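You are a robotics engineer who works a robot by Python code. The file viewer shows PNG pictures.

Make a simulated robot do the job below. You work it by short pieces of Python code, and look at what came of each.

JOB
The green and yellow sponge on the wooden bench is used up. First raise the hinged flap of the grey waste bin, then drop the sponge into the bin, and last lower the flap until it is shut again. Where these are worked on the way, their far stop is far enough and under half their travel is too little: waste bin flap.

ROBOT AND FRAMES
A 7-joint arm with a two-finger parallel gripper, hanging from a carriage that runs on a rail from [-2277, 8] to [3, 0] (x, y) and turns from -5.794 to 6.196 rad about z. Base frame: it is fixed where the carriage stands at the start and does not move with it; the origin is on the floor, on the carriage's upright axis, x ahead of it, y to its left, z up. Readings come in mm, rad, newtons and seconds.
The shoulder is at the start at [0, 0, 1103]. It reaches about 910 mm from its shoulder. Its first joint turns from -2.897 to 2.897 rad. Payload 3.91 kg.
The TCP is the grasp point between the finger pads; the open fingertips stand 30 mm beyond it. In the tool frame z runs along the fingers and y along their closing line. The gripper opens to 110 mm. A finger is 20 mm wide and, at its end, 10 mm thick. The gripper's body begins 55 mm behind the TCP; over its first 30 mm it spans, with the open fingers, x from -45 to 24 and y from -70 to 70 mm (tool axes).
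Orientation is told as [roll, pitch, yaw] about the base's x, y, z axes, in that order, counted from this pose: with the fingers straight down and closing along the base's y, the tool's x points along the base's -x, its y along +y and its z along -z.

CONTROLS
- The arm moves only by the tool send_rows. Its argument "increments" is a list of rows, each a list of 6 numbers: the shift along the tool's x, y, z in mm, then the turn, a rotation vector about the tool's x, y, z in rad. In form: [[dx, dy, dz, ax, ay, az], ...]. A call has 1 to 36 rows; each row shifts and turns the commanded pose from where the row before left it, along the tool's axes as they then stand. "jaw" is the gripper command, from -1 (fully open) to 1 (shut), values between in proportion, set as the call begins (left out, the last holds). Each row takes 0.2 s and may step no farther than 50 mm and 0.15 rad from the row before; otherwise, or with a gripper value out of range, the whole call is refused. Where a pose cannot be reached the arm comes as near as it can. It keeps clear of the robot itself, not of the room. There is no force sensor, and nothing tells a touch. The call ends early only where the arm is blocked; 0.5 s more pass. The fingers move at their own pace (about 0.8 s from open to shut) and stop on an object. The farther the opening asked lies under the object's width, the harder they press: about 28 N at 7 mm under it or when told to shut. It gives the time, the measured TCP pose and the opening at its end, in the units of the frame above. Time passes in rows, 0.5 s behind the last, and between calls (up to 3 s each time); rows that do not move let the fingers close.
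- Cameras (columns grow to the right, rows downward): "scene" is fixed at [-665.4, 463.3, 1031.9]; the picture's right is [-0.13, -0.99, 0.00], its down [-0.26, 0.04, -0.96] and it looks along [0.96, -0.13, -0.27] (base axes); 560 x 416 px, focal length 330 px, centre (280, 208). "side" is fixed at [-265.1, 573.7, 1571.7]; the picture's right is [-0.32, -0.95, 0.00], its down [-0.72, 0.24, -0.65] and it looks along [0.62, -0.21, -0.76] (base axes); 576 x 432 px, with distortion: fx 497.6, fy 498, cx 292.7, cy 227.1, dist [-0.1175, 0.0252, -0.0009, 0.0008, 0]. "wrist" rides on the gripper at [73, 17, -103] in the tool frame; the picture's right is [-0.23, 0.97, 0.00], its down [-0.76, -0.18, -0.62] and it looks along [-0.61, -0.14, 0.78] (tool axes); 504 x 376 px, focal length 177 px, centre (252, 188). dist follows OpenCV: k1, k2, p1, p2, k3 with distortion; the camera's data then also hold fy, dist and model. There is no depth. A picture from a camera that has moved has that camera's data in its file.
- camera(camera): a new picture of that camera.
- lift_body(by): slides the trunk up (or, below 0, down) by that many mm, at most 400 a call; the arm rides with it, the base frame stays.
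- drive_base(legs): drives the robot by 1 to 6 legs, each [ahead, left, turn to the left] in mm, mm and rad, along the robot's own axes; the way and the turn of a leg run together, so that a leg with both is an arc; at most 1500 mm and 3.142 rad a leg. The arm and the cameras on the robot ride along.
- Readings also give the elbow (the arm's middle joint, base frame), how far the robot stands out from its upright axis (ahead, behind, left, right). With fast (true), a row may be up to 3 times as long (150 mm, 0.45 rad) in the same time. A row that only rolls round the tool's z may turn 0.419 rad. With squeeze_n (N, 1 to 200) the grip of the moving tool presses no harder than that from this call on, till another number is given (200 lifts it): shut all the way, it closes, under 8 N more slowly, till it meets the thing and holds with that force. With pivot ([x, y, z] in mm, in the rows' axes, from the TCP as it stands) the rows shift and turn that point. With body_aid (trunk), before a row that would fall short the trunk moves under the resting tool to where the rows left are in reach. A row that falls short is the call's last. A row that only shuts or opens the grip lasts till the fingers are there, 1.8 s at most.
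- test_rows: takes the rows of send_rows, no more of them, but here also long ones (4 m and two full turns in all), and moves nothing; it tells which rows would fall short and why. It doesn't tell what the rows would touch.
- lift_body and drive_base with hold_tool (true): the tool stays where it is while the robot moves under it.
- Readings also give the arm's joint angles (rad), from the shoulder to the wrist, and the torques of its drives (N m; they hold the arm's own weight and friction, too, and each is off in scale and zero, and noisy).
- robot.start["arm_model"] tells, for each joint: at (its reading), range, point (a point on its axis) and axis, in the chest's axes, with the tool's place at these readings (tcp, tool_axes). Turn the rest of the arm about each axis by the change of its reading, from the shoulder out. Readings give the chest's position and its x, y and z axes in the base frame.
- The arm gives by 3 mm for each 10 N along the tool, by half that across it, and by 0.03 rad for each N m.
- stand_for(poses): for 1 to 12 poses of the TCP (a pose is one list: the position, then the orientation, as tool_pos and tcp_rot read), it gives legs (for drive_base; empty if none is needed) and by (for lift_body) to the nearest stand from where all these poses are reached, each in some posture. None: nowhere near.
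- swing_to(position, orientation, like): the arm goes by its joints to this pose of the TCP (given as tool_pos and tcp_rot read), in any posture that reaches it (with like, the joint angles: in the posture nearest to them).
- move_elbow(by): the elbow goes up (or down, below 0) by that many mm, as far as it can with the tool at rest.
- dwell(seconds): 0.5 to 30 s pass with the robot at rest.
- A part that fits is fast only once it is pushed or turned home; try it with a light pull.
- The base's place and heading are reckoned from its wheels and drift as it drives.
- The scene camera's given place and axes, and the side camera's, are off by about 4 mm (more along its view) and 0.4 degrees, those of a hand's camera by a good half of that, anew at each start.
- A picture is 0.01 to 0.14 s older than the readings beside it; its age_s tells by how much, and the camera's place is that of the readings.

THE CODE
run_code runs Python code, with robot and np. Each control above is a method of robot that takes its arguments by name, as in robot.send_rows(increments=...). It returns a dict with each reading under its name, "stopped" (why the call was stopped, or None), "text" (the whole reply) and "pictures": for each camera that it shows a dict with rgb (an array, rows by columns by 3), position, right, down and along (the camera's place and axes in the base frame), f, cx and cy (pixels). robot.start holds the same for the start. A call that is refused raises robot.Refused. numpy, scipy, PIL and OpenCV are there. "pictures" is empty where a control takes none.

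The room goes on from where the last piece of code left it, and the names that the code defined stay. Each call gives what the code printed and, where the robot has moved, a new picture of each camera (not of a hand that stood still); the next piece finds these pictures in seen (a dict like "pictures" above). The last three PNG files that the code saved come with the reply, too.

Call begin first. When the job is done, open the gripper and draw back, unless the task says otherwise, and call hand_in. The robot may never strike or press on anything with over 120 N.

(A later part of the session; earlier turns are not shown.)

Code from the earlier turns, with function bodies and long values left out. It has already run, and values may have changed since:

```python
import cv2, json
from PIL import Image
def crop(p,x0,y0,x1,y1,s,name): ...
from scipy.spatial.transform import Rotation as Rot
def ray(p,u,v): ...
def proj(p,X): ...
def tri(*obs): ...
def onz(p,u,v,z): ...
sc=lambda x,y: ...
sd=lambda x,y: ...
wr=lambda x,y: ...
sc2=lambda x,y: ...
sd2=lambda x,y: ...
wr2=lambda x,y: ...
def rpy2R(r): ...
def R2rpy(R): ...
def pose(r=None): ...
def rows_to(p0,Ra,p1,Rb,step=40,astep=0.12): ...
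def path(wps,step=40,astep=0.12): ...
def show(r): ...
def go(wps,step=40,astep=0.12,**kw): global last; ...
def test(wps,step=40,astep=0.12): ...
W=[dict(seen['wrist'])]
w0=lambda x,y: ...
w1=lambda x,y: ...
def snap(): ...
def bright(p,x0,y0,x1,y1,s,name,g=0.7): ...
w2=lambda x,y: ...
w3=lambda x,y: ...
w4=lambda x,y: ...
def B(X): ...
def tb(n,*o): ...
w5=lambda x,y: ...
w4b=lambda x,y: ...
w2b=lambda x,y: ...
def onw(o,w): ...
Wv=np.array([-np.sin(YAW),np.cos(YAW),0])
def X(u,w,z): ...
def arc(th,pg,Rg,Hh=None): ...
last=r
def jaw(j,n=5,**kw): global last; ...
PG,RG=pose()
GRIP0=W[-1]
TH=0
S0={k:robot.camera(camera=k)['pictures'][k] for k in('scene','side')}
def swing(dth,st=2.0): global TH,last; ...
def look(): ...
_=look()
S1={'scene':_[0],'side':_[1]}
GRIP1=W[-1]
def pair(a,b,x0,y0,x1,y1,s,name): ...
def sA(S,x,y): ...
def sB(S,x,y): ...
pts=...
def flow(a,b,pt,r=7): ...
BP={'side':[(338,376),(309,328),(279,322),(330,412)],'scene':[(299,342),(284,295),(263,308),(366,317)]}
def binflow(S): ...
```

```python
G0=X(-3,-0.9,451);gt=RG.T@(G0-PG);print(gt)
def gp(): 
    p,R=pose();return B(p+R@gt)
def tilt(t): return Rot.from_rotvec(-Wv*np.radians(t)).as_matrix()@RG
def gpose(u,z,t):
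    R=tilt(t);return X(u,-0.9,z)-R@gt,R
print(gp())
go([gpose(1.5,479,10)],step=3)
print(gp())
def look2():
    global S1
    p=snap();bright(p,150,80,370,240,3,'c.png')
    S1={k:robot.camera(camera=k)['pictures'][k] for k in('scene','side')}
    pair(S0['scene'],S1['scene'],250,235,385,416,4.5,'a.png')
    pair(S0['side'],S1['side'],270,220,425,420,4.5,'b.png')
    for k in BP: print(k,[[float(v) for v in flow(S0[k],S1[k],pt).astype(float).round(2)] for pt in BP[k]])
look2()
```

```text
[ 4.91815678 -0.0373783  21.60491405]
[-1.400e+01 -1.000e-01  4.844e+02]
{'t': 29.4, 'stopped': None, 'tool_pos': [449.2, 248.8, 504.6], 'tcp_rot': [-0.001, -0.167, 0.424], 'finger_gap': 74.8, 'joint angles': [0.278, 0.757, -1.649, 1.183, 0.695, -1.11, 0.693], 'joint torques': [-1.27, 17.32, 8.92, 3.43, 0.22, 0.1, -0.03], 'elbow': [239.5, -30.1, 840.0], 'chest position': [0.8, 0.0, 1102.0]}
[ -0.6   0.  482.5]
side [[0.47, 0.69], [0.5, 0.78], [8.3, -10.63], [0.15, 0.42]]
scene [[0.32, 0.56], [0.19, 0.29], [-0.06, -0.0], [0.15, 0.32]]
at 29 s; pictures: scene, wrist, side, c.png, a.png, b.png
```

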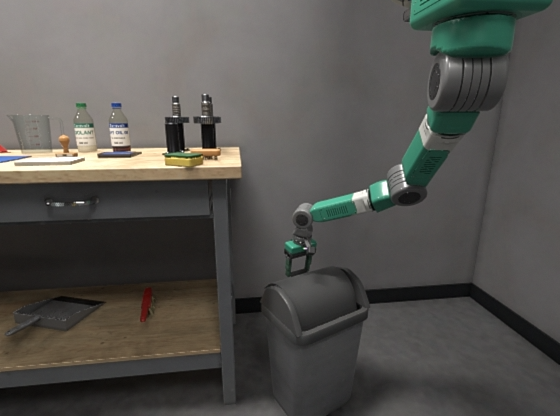

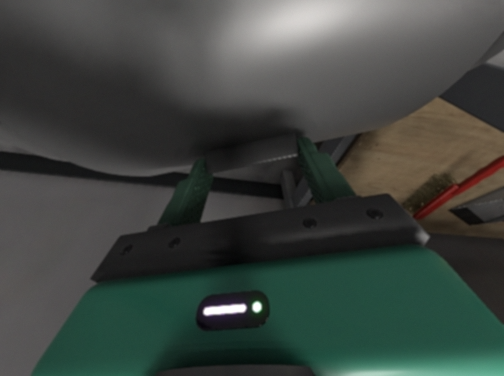

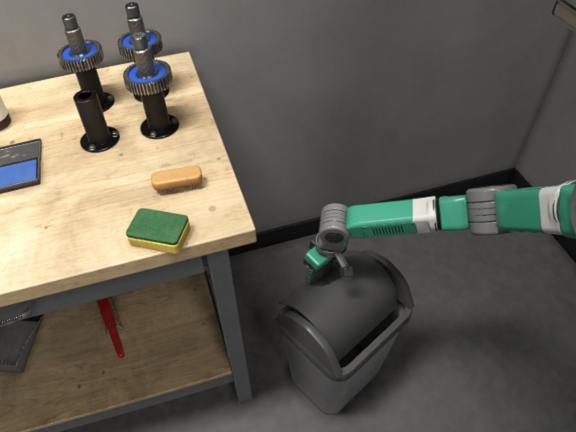

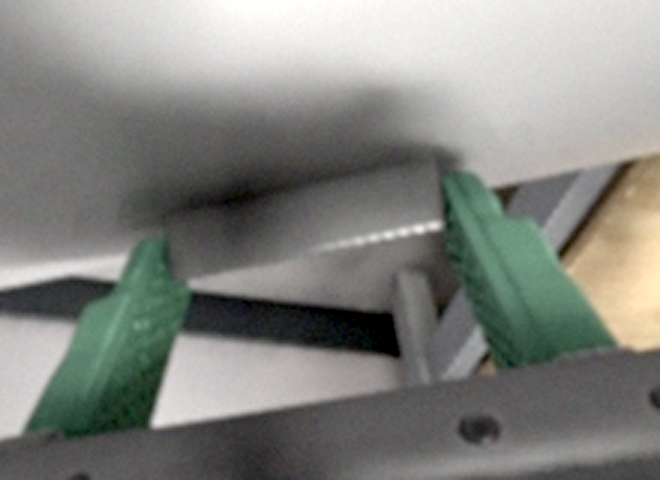

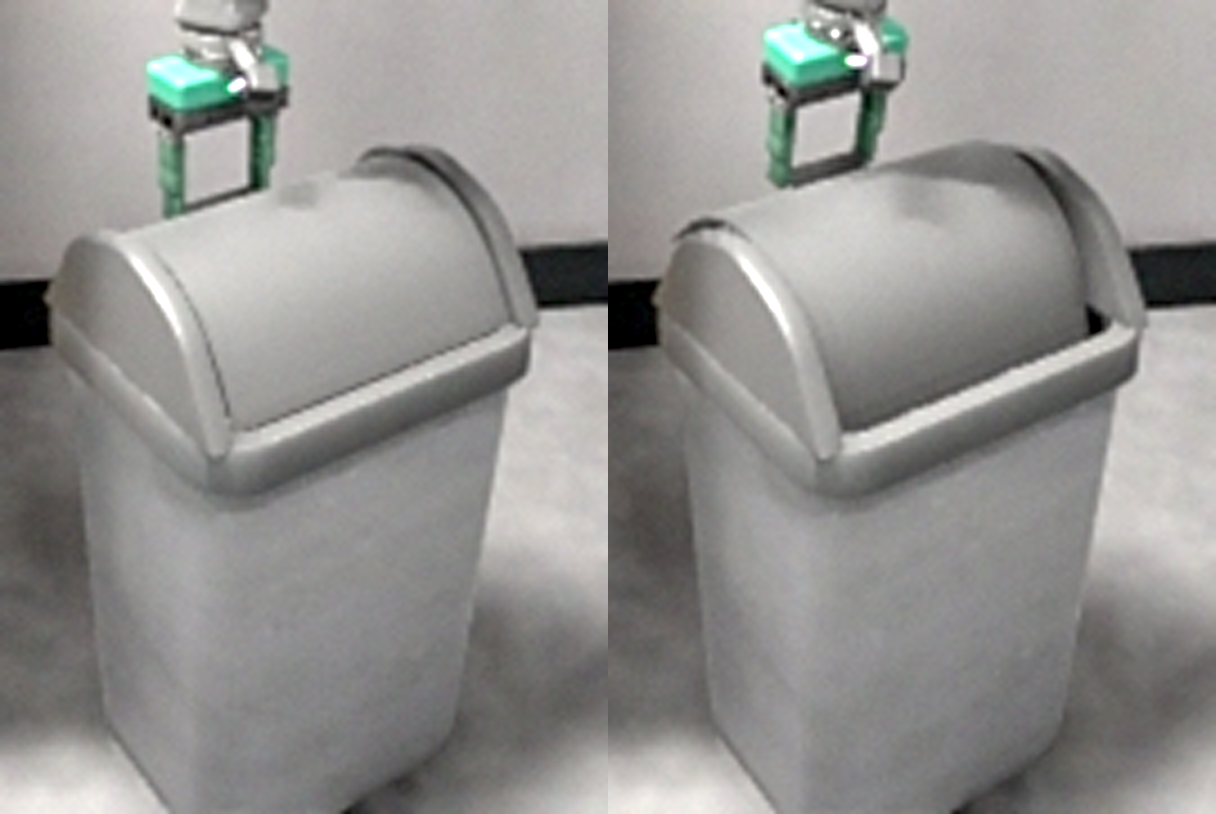

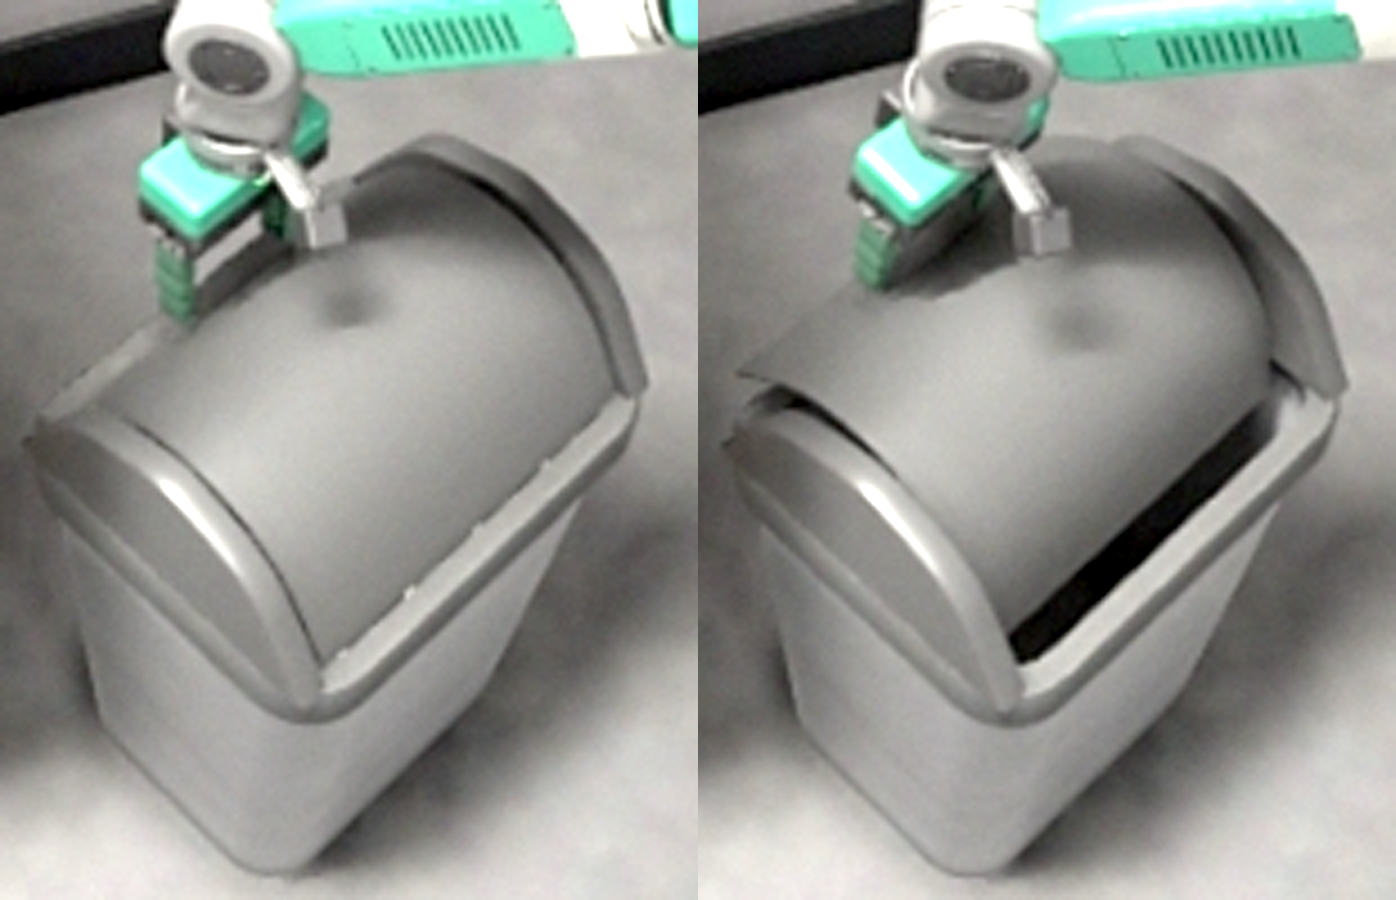

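```python
# book-keeping of the commanded grip point in bin coordinates
cur=np.array([0.5,481.0]);curt=10.0
PV=np.array([-100.,480.])
LOG=[]
def gmove(seq):
    global last,cur,curt
    rows=[];a,Ra=gpose(cur[0],cur[1],curt)
    for (u,z,t) in seq:
        b,Rb=gpose(u,z,t);rows+=rows_to(a,Ra,b,Rb,49,0.14);a,Ra=b,Rb
    last=robot.send_rows(increments=rows);cur=np.array(seq[-1][:2],float);curt=seq[-1][2];show(last)
    if last['stopped']:print(last['text'])
    print('cmd',cur.round(1),curt,'meas',gp(),'flap',np.degrees(np.arctan2(*(cur-PV)[::-1])-np.arctan2(*(np.array([-3,451])-PV)[::-1])).round(1))
def turn(d,st=2.0,r=None,k=1.0):
    n=int(np.ceil(abs(d)/st));v=cur-PV;a0=np.arctan2(v[1],v[0]);r0=np.linalg.norm(v);r=r or r0
    seq=[]
    for i in range(1,n+1):
        a=a0+np.radians(d)*i/n;rr=r0+(r-r0)*i/n
        seq.append((PV[0]+rr*np.cos(a),PV[1]+rr*np.sin(a),curt+k*d*i/n))
    gmove(seq)
turn(14,r=101.5);look2()
```

```text
{'t': 31.1, 'stopped': None, 'tool_pos': [444.0, 245.7, 527.3], 'tcp_rot': [-0.001, -0.413, 0.417], 'finger_gap': 74.8, 'joint angles': [0.51, 0.702, -1.794, 1.442, 0.387, -1.037, 0.853], 'joint torques': [-2.75, 13.32, 8.87, 5.93, -0.05, 0.6, -0.06], 'elbow': [213.4, -77.3, 825.5], 'chest position': [0.6, -0.4, 1101.9]}
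cmd [ -1.8 505.5] 24.0 meas [ -1.2  -0.7 505.5] flap 31.2
side [[-0.09, 0.01], [0.48, 0.14], [0.4, -0.15], [0.12, 0.02]]
scene [[-0.03, -0.02], [0.36, 0.3], [0.29, -0.13], [0.34, 0.13]]
at 31 s; pictures: scene, wrist, side, c.png, a.png, b.png
```

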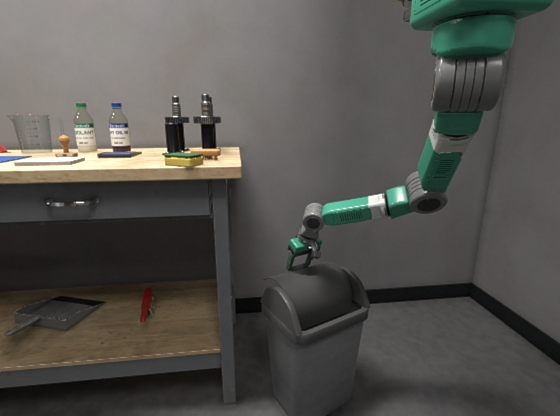

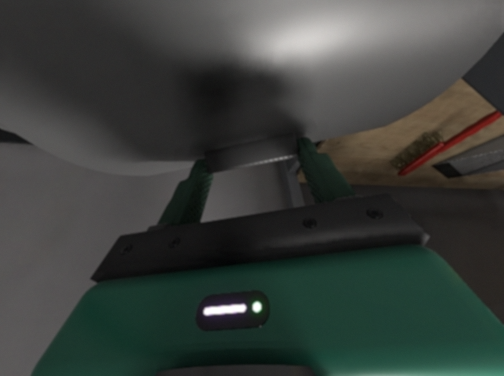

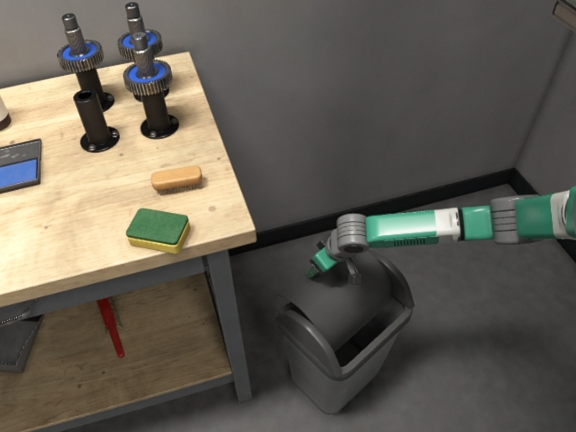

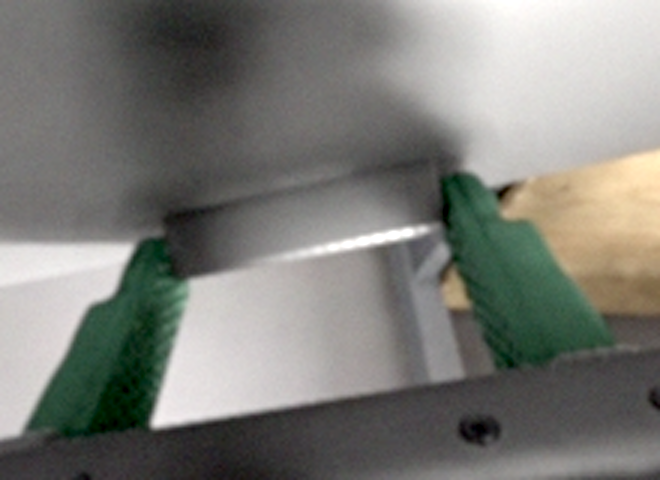

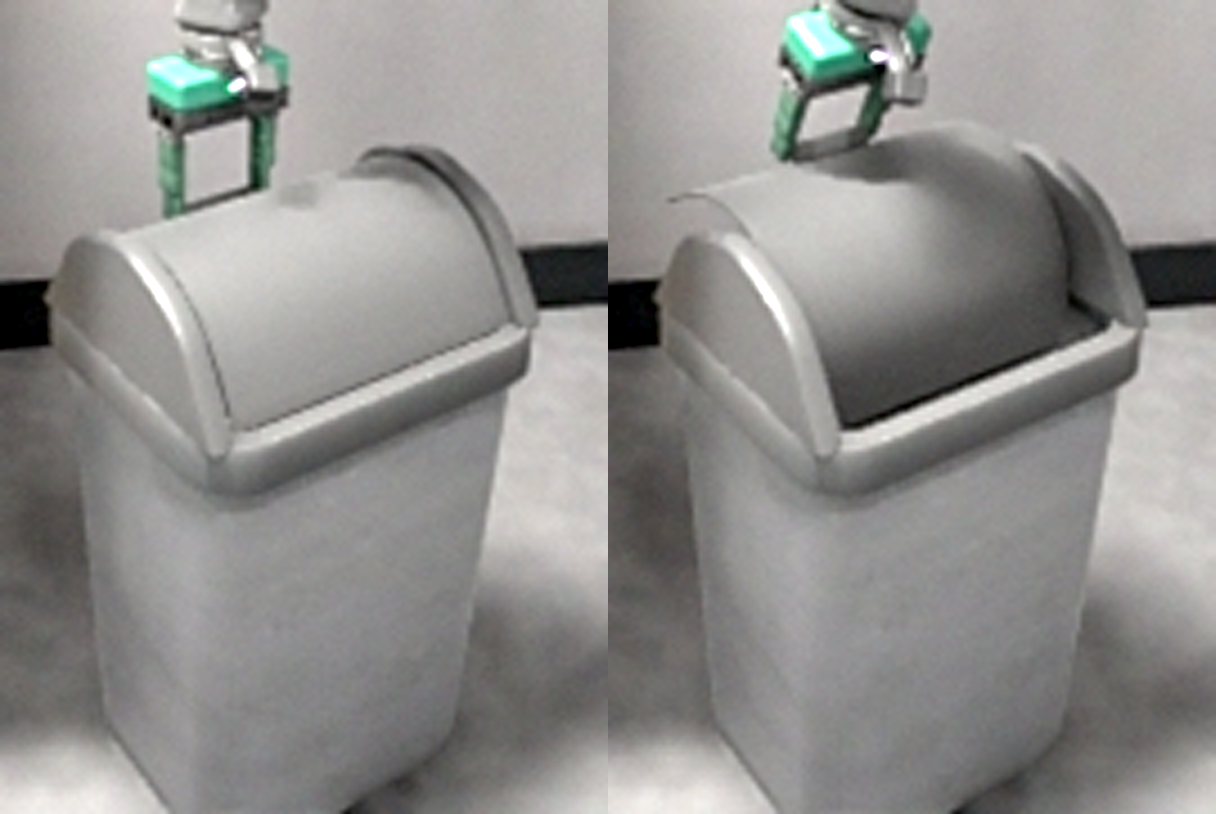

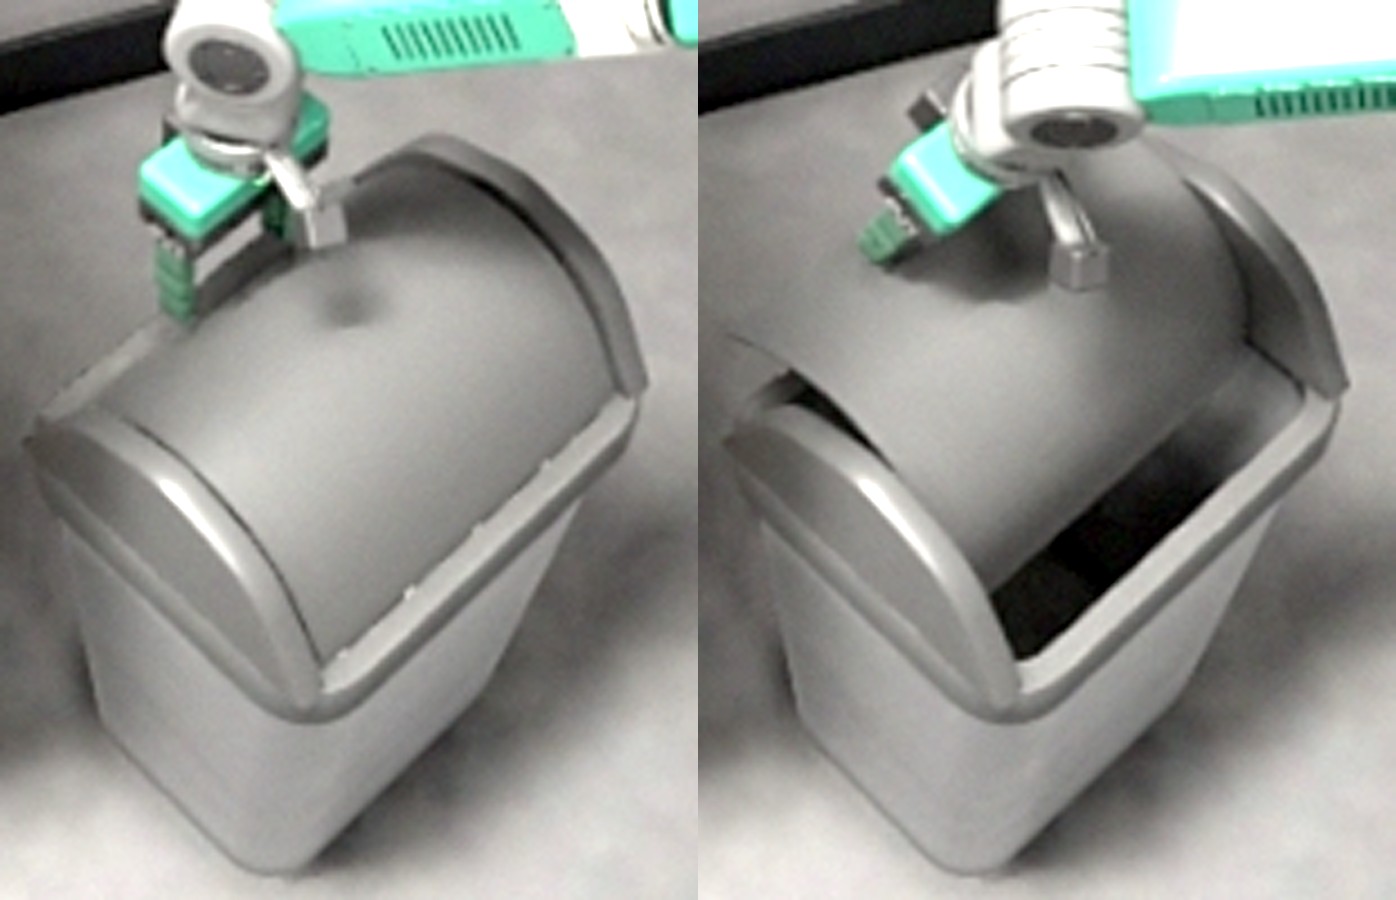

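```python
turn(15);look2()
```

```text
{'t': 33.1, 'stopped': None, 'tool_pos': [429.8, 239.1, 550.1], 'tcp_rot': [-0.001, -0.676, 0.42], 'finger_gap': 74.8, 'joint angles': [0.773, 0.627, -1.984, 1.63, 0.017, -0.935, 0.988], 'joint torques': [-1.97, 10.4, 8.83, 6.66, -0.57, 0.61, 0.14], 'elbow': [164.7, -113.9, 806.9], 'chest position': [0.8, -0.2, 1101.9]}
cmd [-11.7 530.1] 39.0 meas [-11.3  -0.9 530.2] flap 46.2
side [[0.7, 0.5], [1.19, 0.67], [0.55, 0.2], [0.45, 0.23]]
scene [[0.66, 0.46], [0.96, 0.73], [0.44, -0.14], [0.96, -0.92]]
at 33 s; pictures: scene, wrist, side, c.png, a.png, b.png
```

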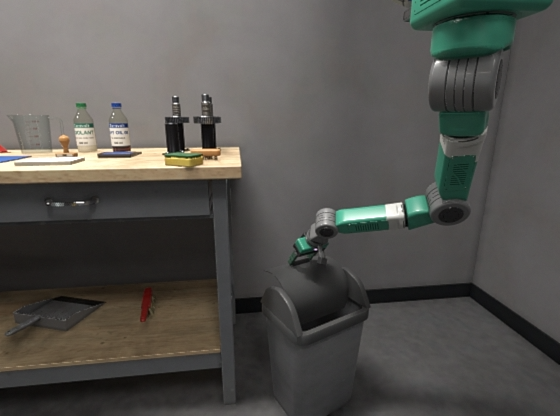

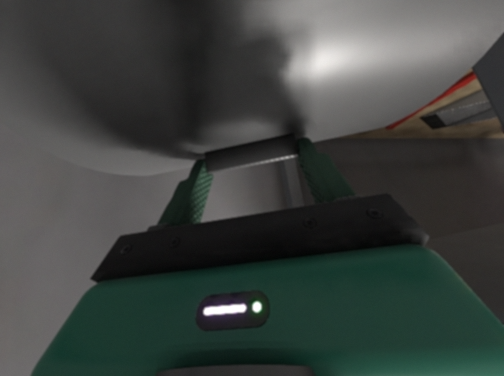

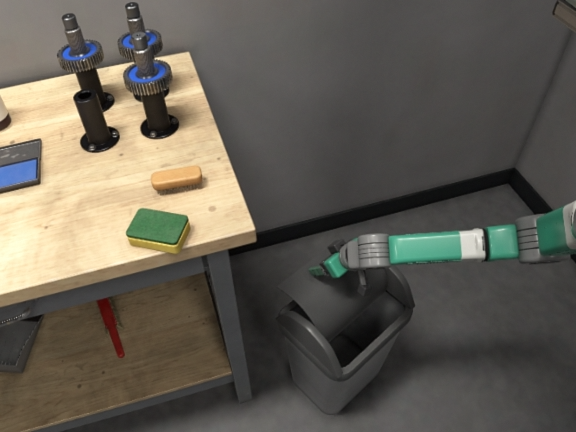

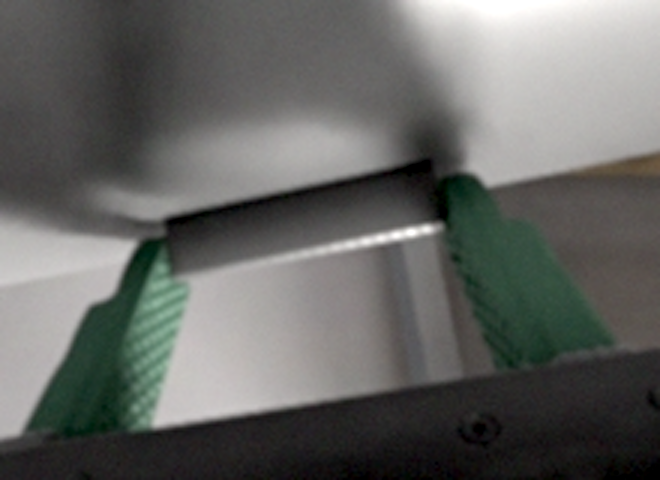

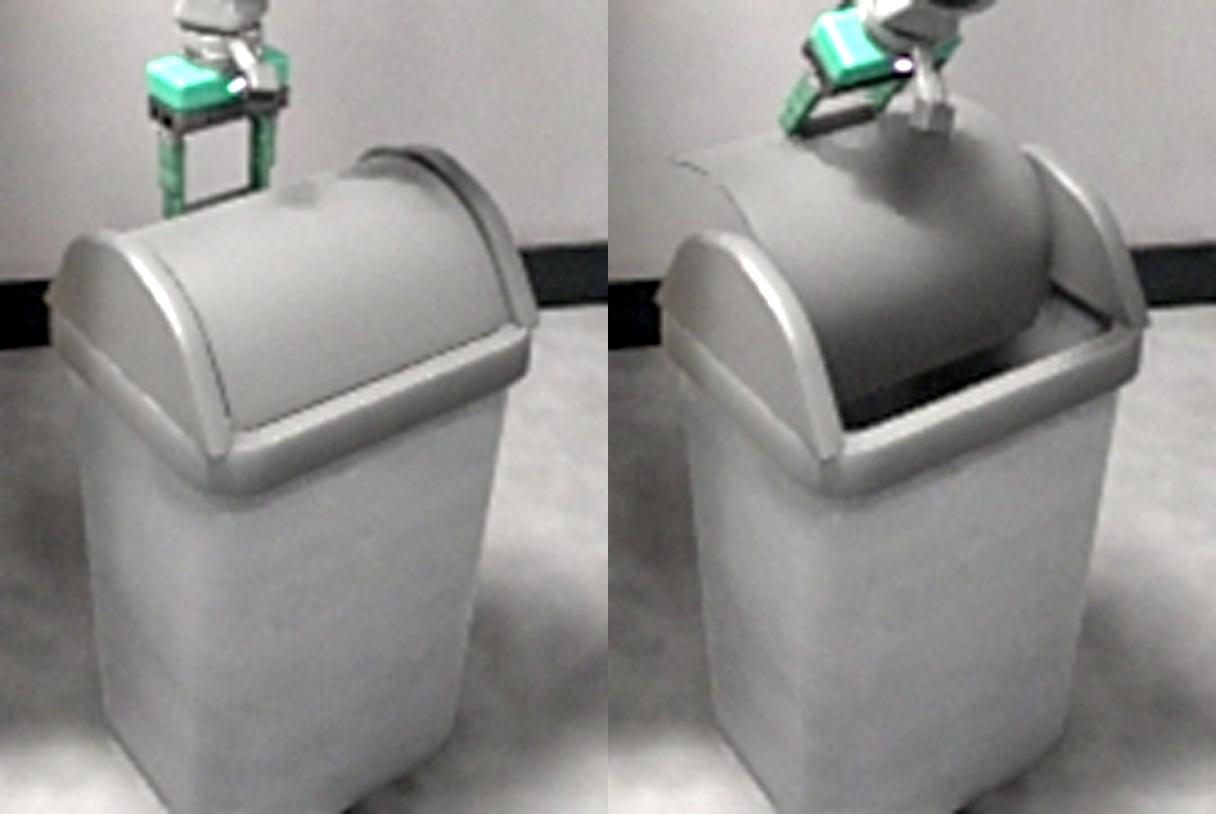

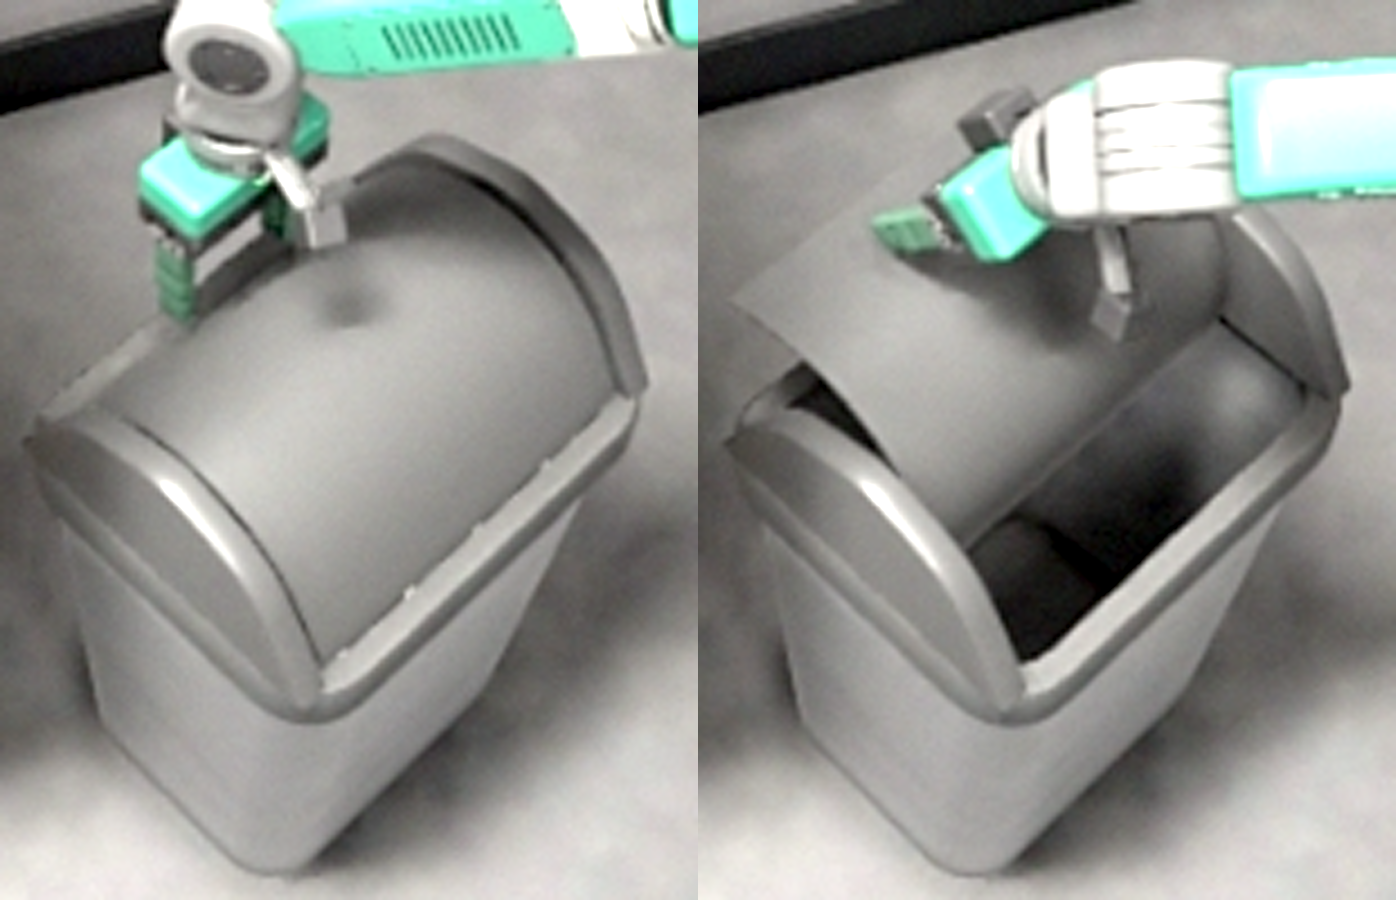

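```python
PV=np.array([-100.,484.])
turn(12,r=102.4);look2()
```

```text
{'t': 34.6, 'stopped': None, 'tool_pos': [415.7, 231.8, 565.5], 'tcp_rot': [0.0, -0.884, 0.421], 'finger_gap': 74.8, 'joint angles': [0.977, 0.579, -2.155, 1.702, -0.309, -0.822, 1.131], 'joint torques': [-1.51, 7.64, 10.42, 8.41, -1.27, 0.81, 0.16], 'elbow': [126.5, -127.3, 794.2], 'chest position': [-1.0, -0.2, 1102.5]}
cmd [-21.1 549.2] 51.0 meas [-23.3  -1.7 548. ] flap 58.4
side [[0.56, 0.08], [1.01, 0.45], [0.4, 0.16], [0.48, 0.05]]
scene [[0.53, 0.2], [0.98, 0.74], [0.33, -0.04], [0.67, -0.92]]
at 35 s; pictures: scene, wrist, side, c.png, a.png, b.png
```

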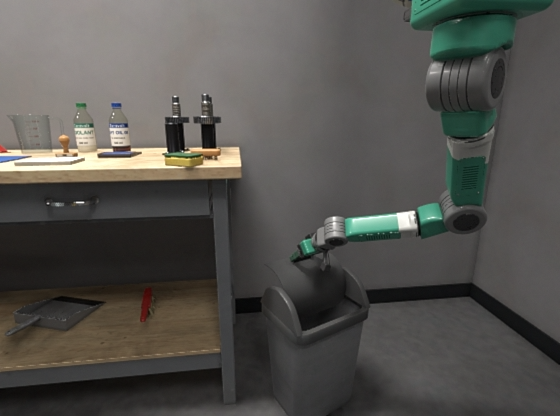

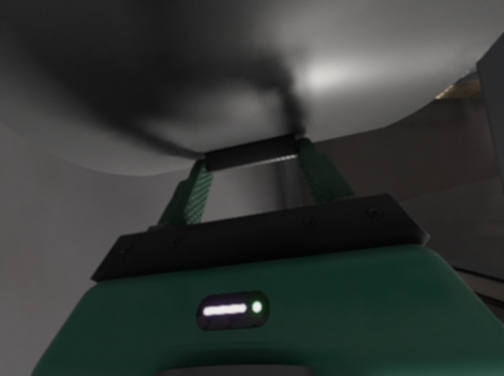

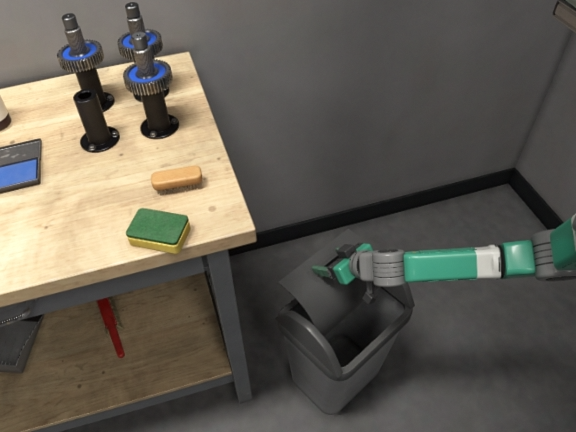

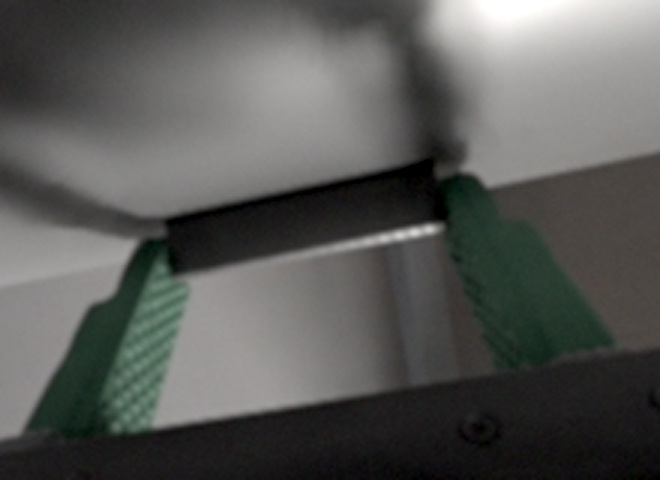

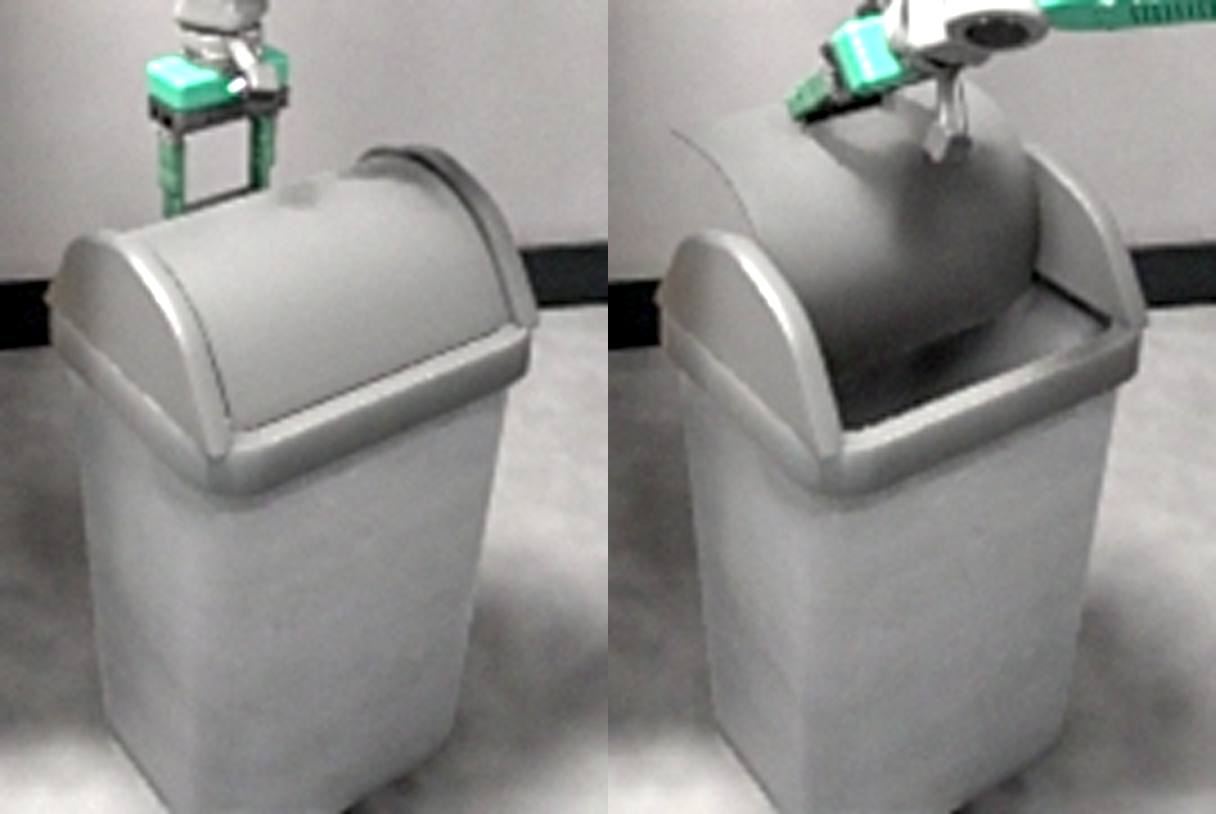

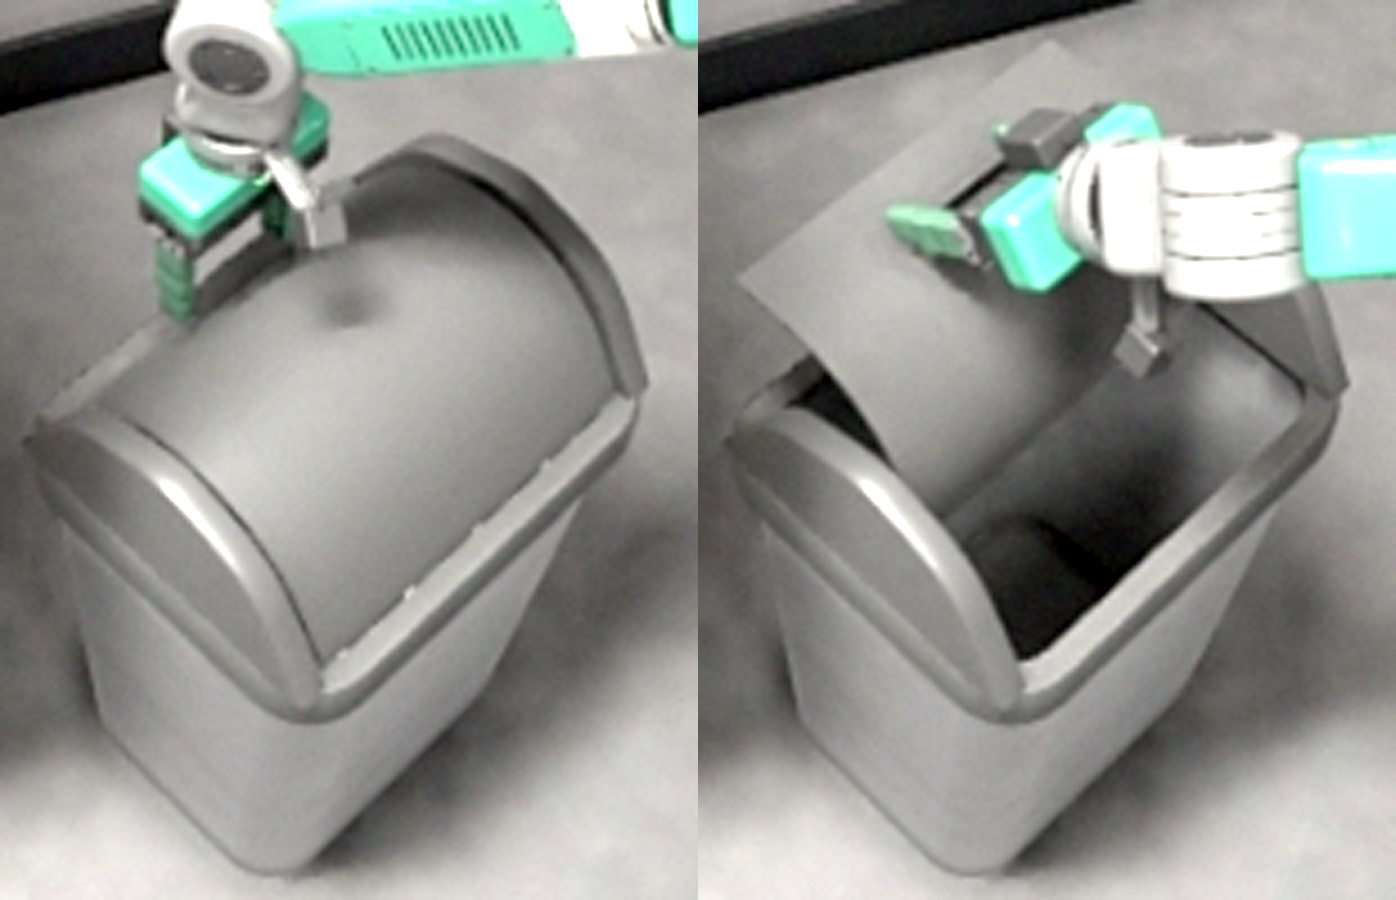

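```python
turn(8,r=103.4);look2()
```

```text
{'t': 35.9, 'stopped': None, 'tool_pos': [405.6, 227.6, 573.0], 'tcp_rot': [0.002, -1.015, 0.42], 'finger_gap': 75.0, 'joint angles': [1.114, 0.559, -2.278, 1.723, -0.55, -0.752, 1.264], 'joint torques': [-1.93, 4.62, 10.78, 10.68, -2.0, 1.05, 0.07], 'elbow': [99.2, -138.5, 787.9], 'chest position': [-0.9, -0.4, 1102.5]}
cmd [-30.2 560.3] 59.0 meas [-32.1  -1.4 557.4] flap 66.4
side [[0.99, 0.22], [1.86, 0.29], [0.68, -0.67], [-1.85, -2.37]]
scene [[0.78, 0.37], [1.4, 0.2], [0.74, -0.33], [0.72, -0.31]]
at 36 s; pictures: scene, wrist, side, c.png, a.png, b.png
```

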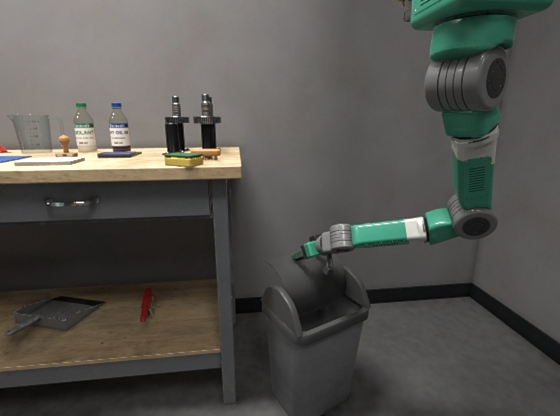

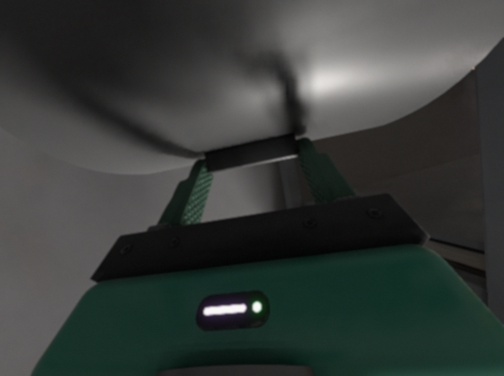

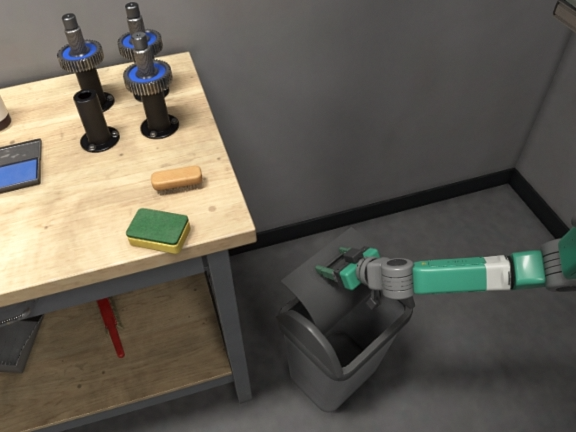

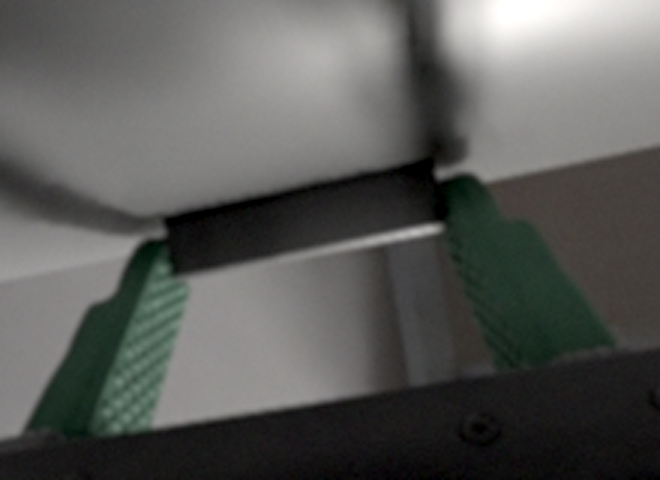

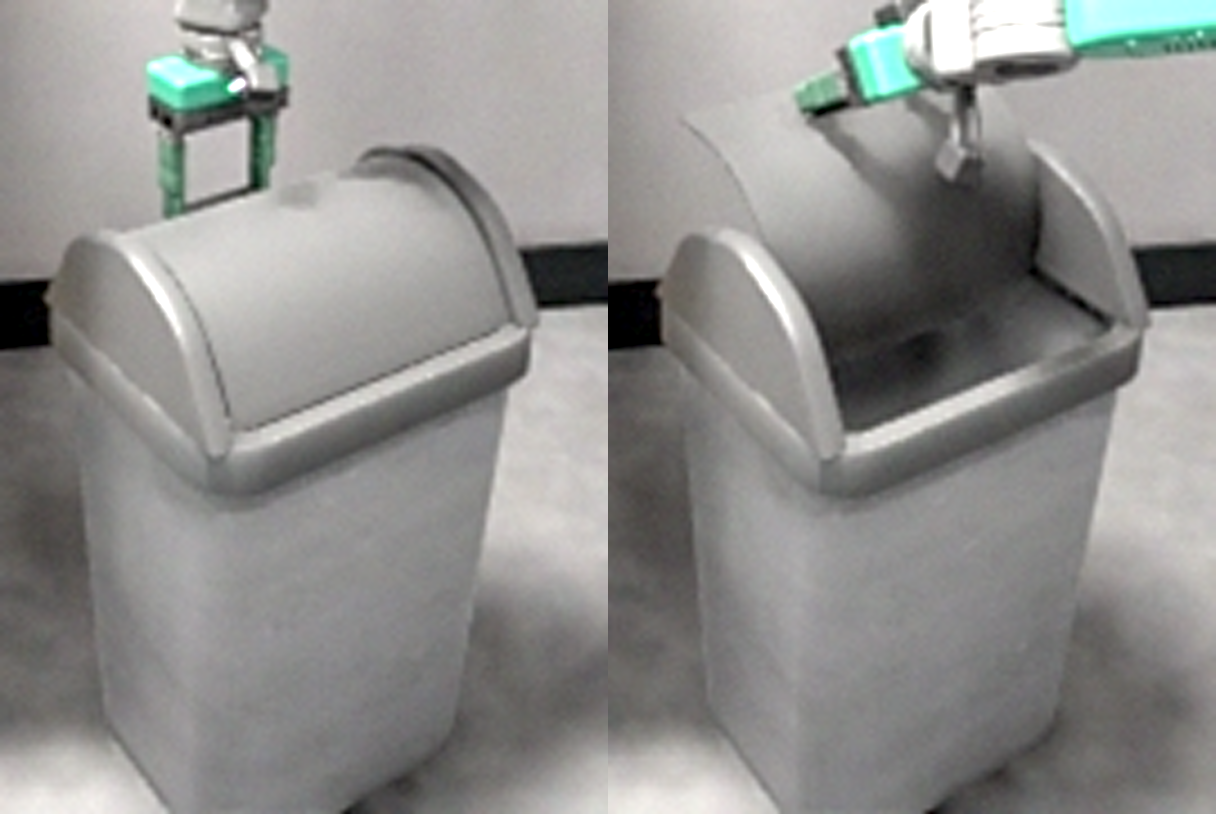

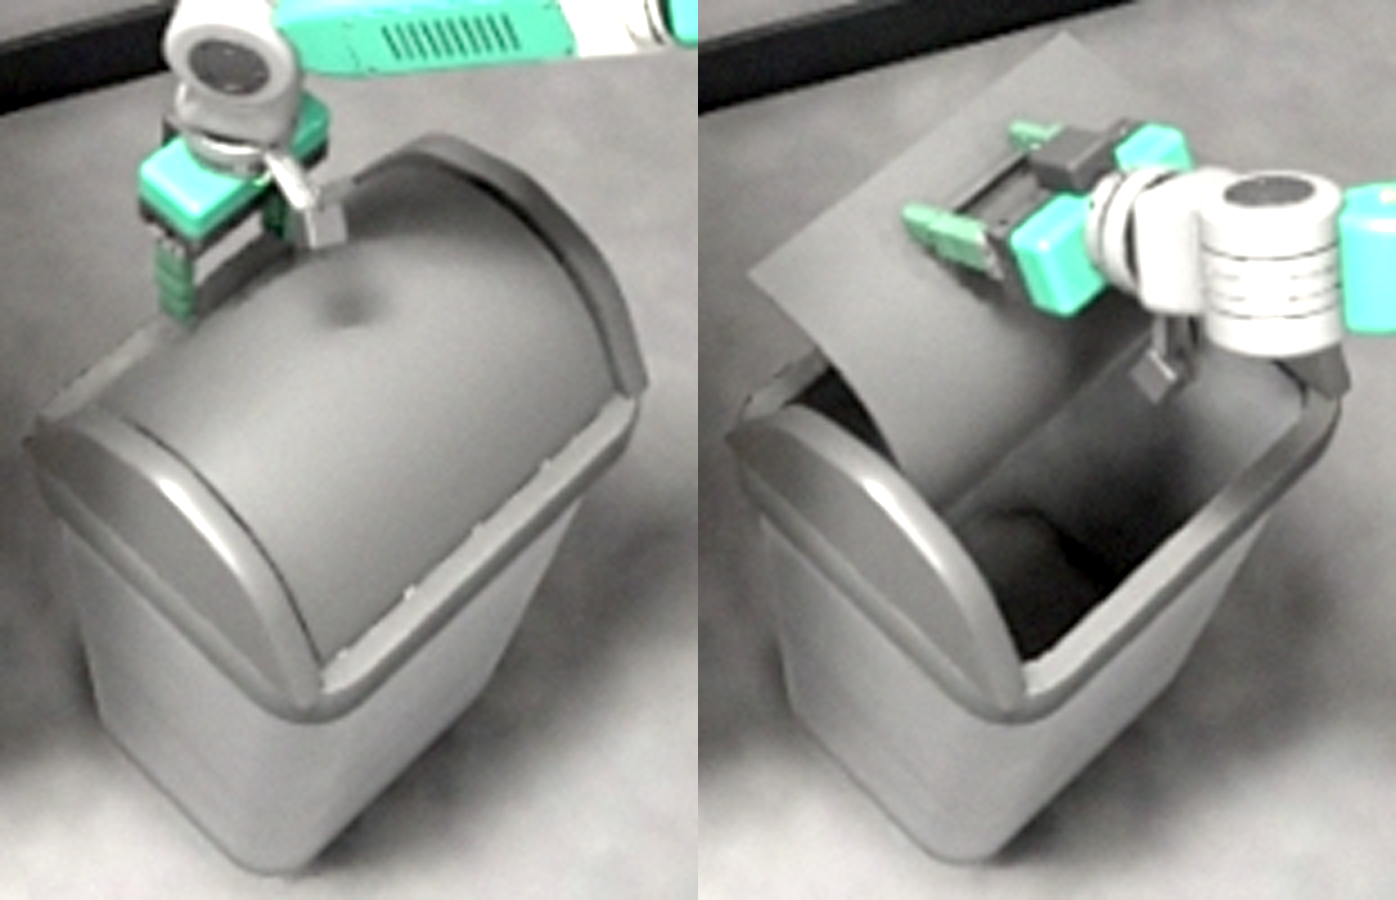

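```python
S66=S1
turn(-4,st=1,r=101.2);look2()
```

```text
{'t': 37.1, 'stopped': None, 'tool_pos': [413.8, 231.0, 571.7], 'tcp_rot': [0.002, -0.966, 0.421], 'finger_gap': 74.5, 'joint angles': [1.059, 0.565, -2.225, 1.716, -0.45, -0.775, 1.203], 'joint torques': [-1.97, 6.97, 6.28, 5.55, -0.08, 0.09, 0.14], 'elbow': [109.3, -133.9, 788.5], 'chest position': [0.7, -0.9, 1102.1]}
cmd [-26.7 553.7] 55.0 meas [-24.   -1.6 555.4] flap 62.4
side [[-0.58, -1.19], [0.26, -0.81], [-0.37, -1.68], [-2.16, -2.78]]
scene [[-0.32, -0.55], [0.32, -0.48], [0.1, -0.27], [-0.38, -1.26]]
at 37 s; pictures: scene, wrist, side, c.png, a.png, b.png
```

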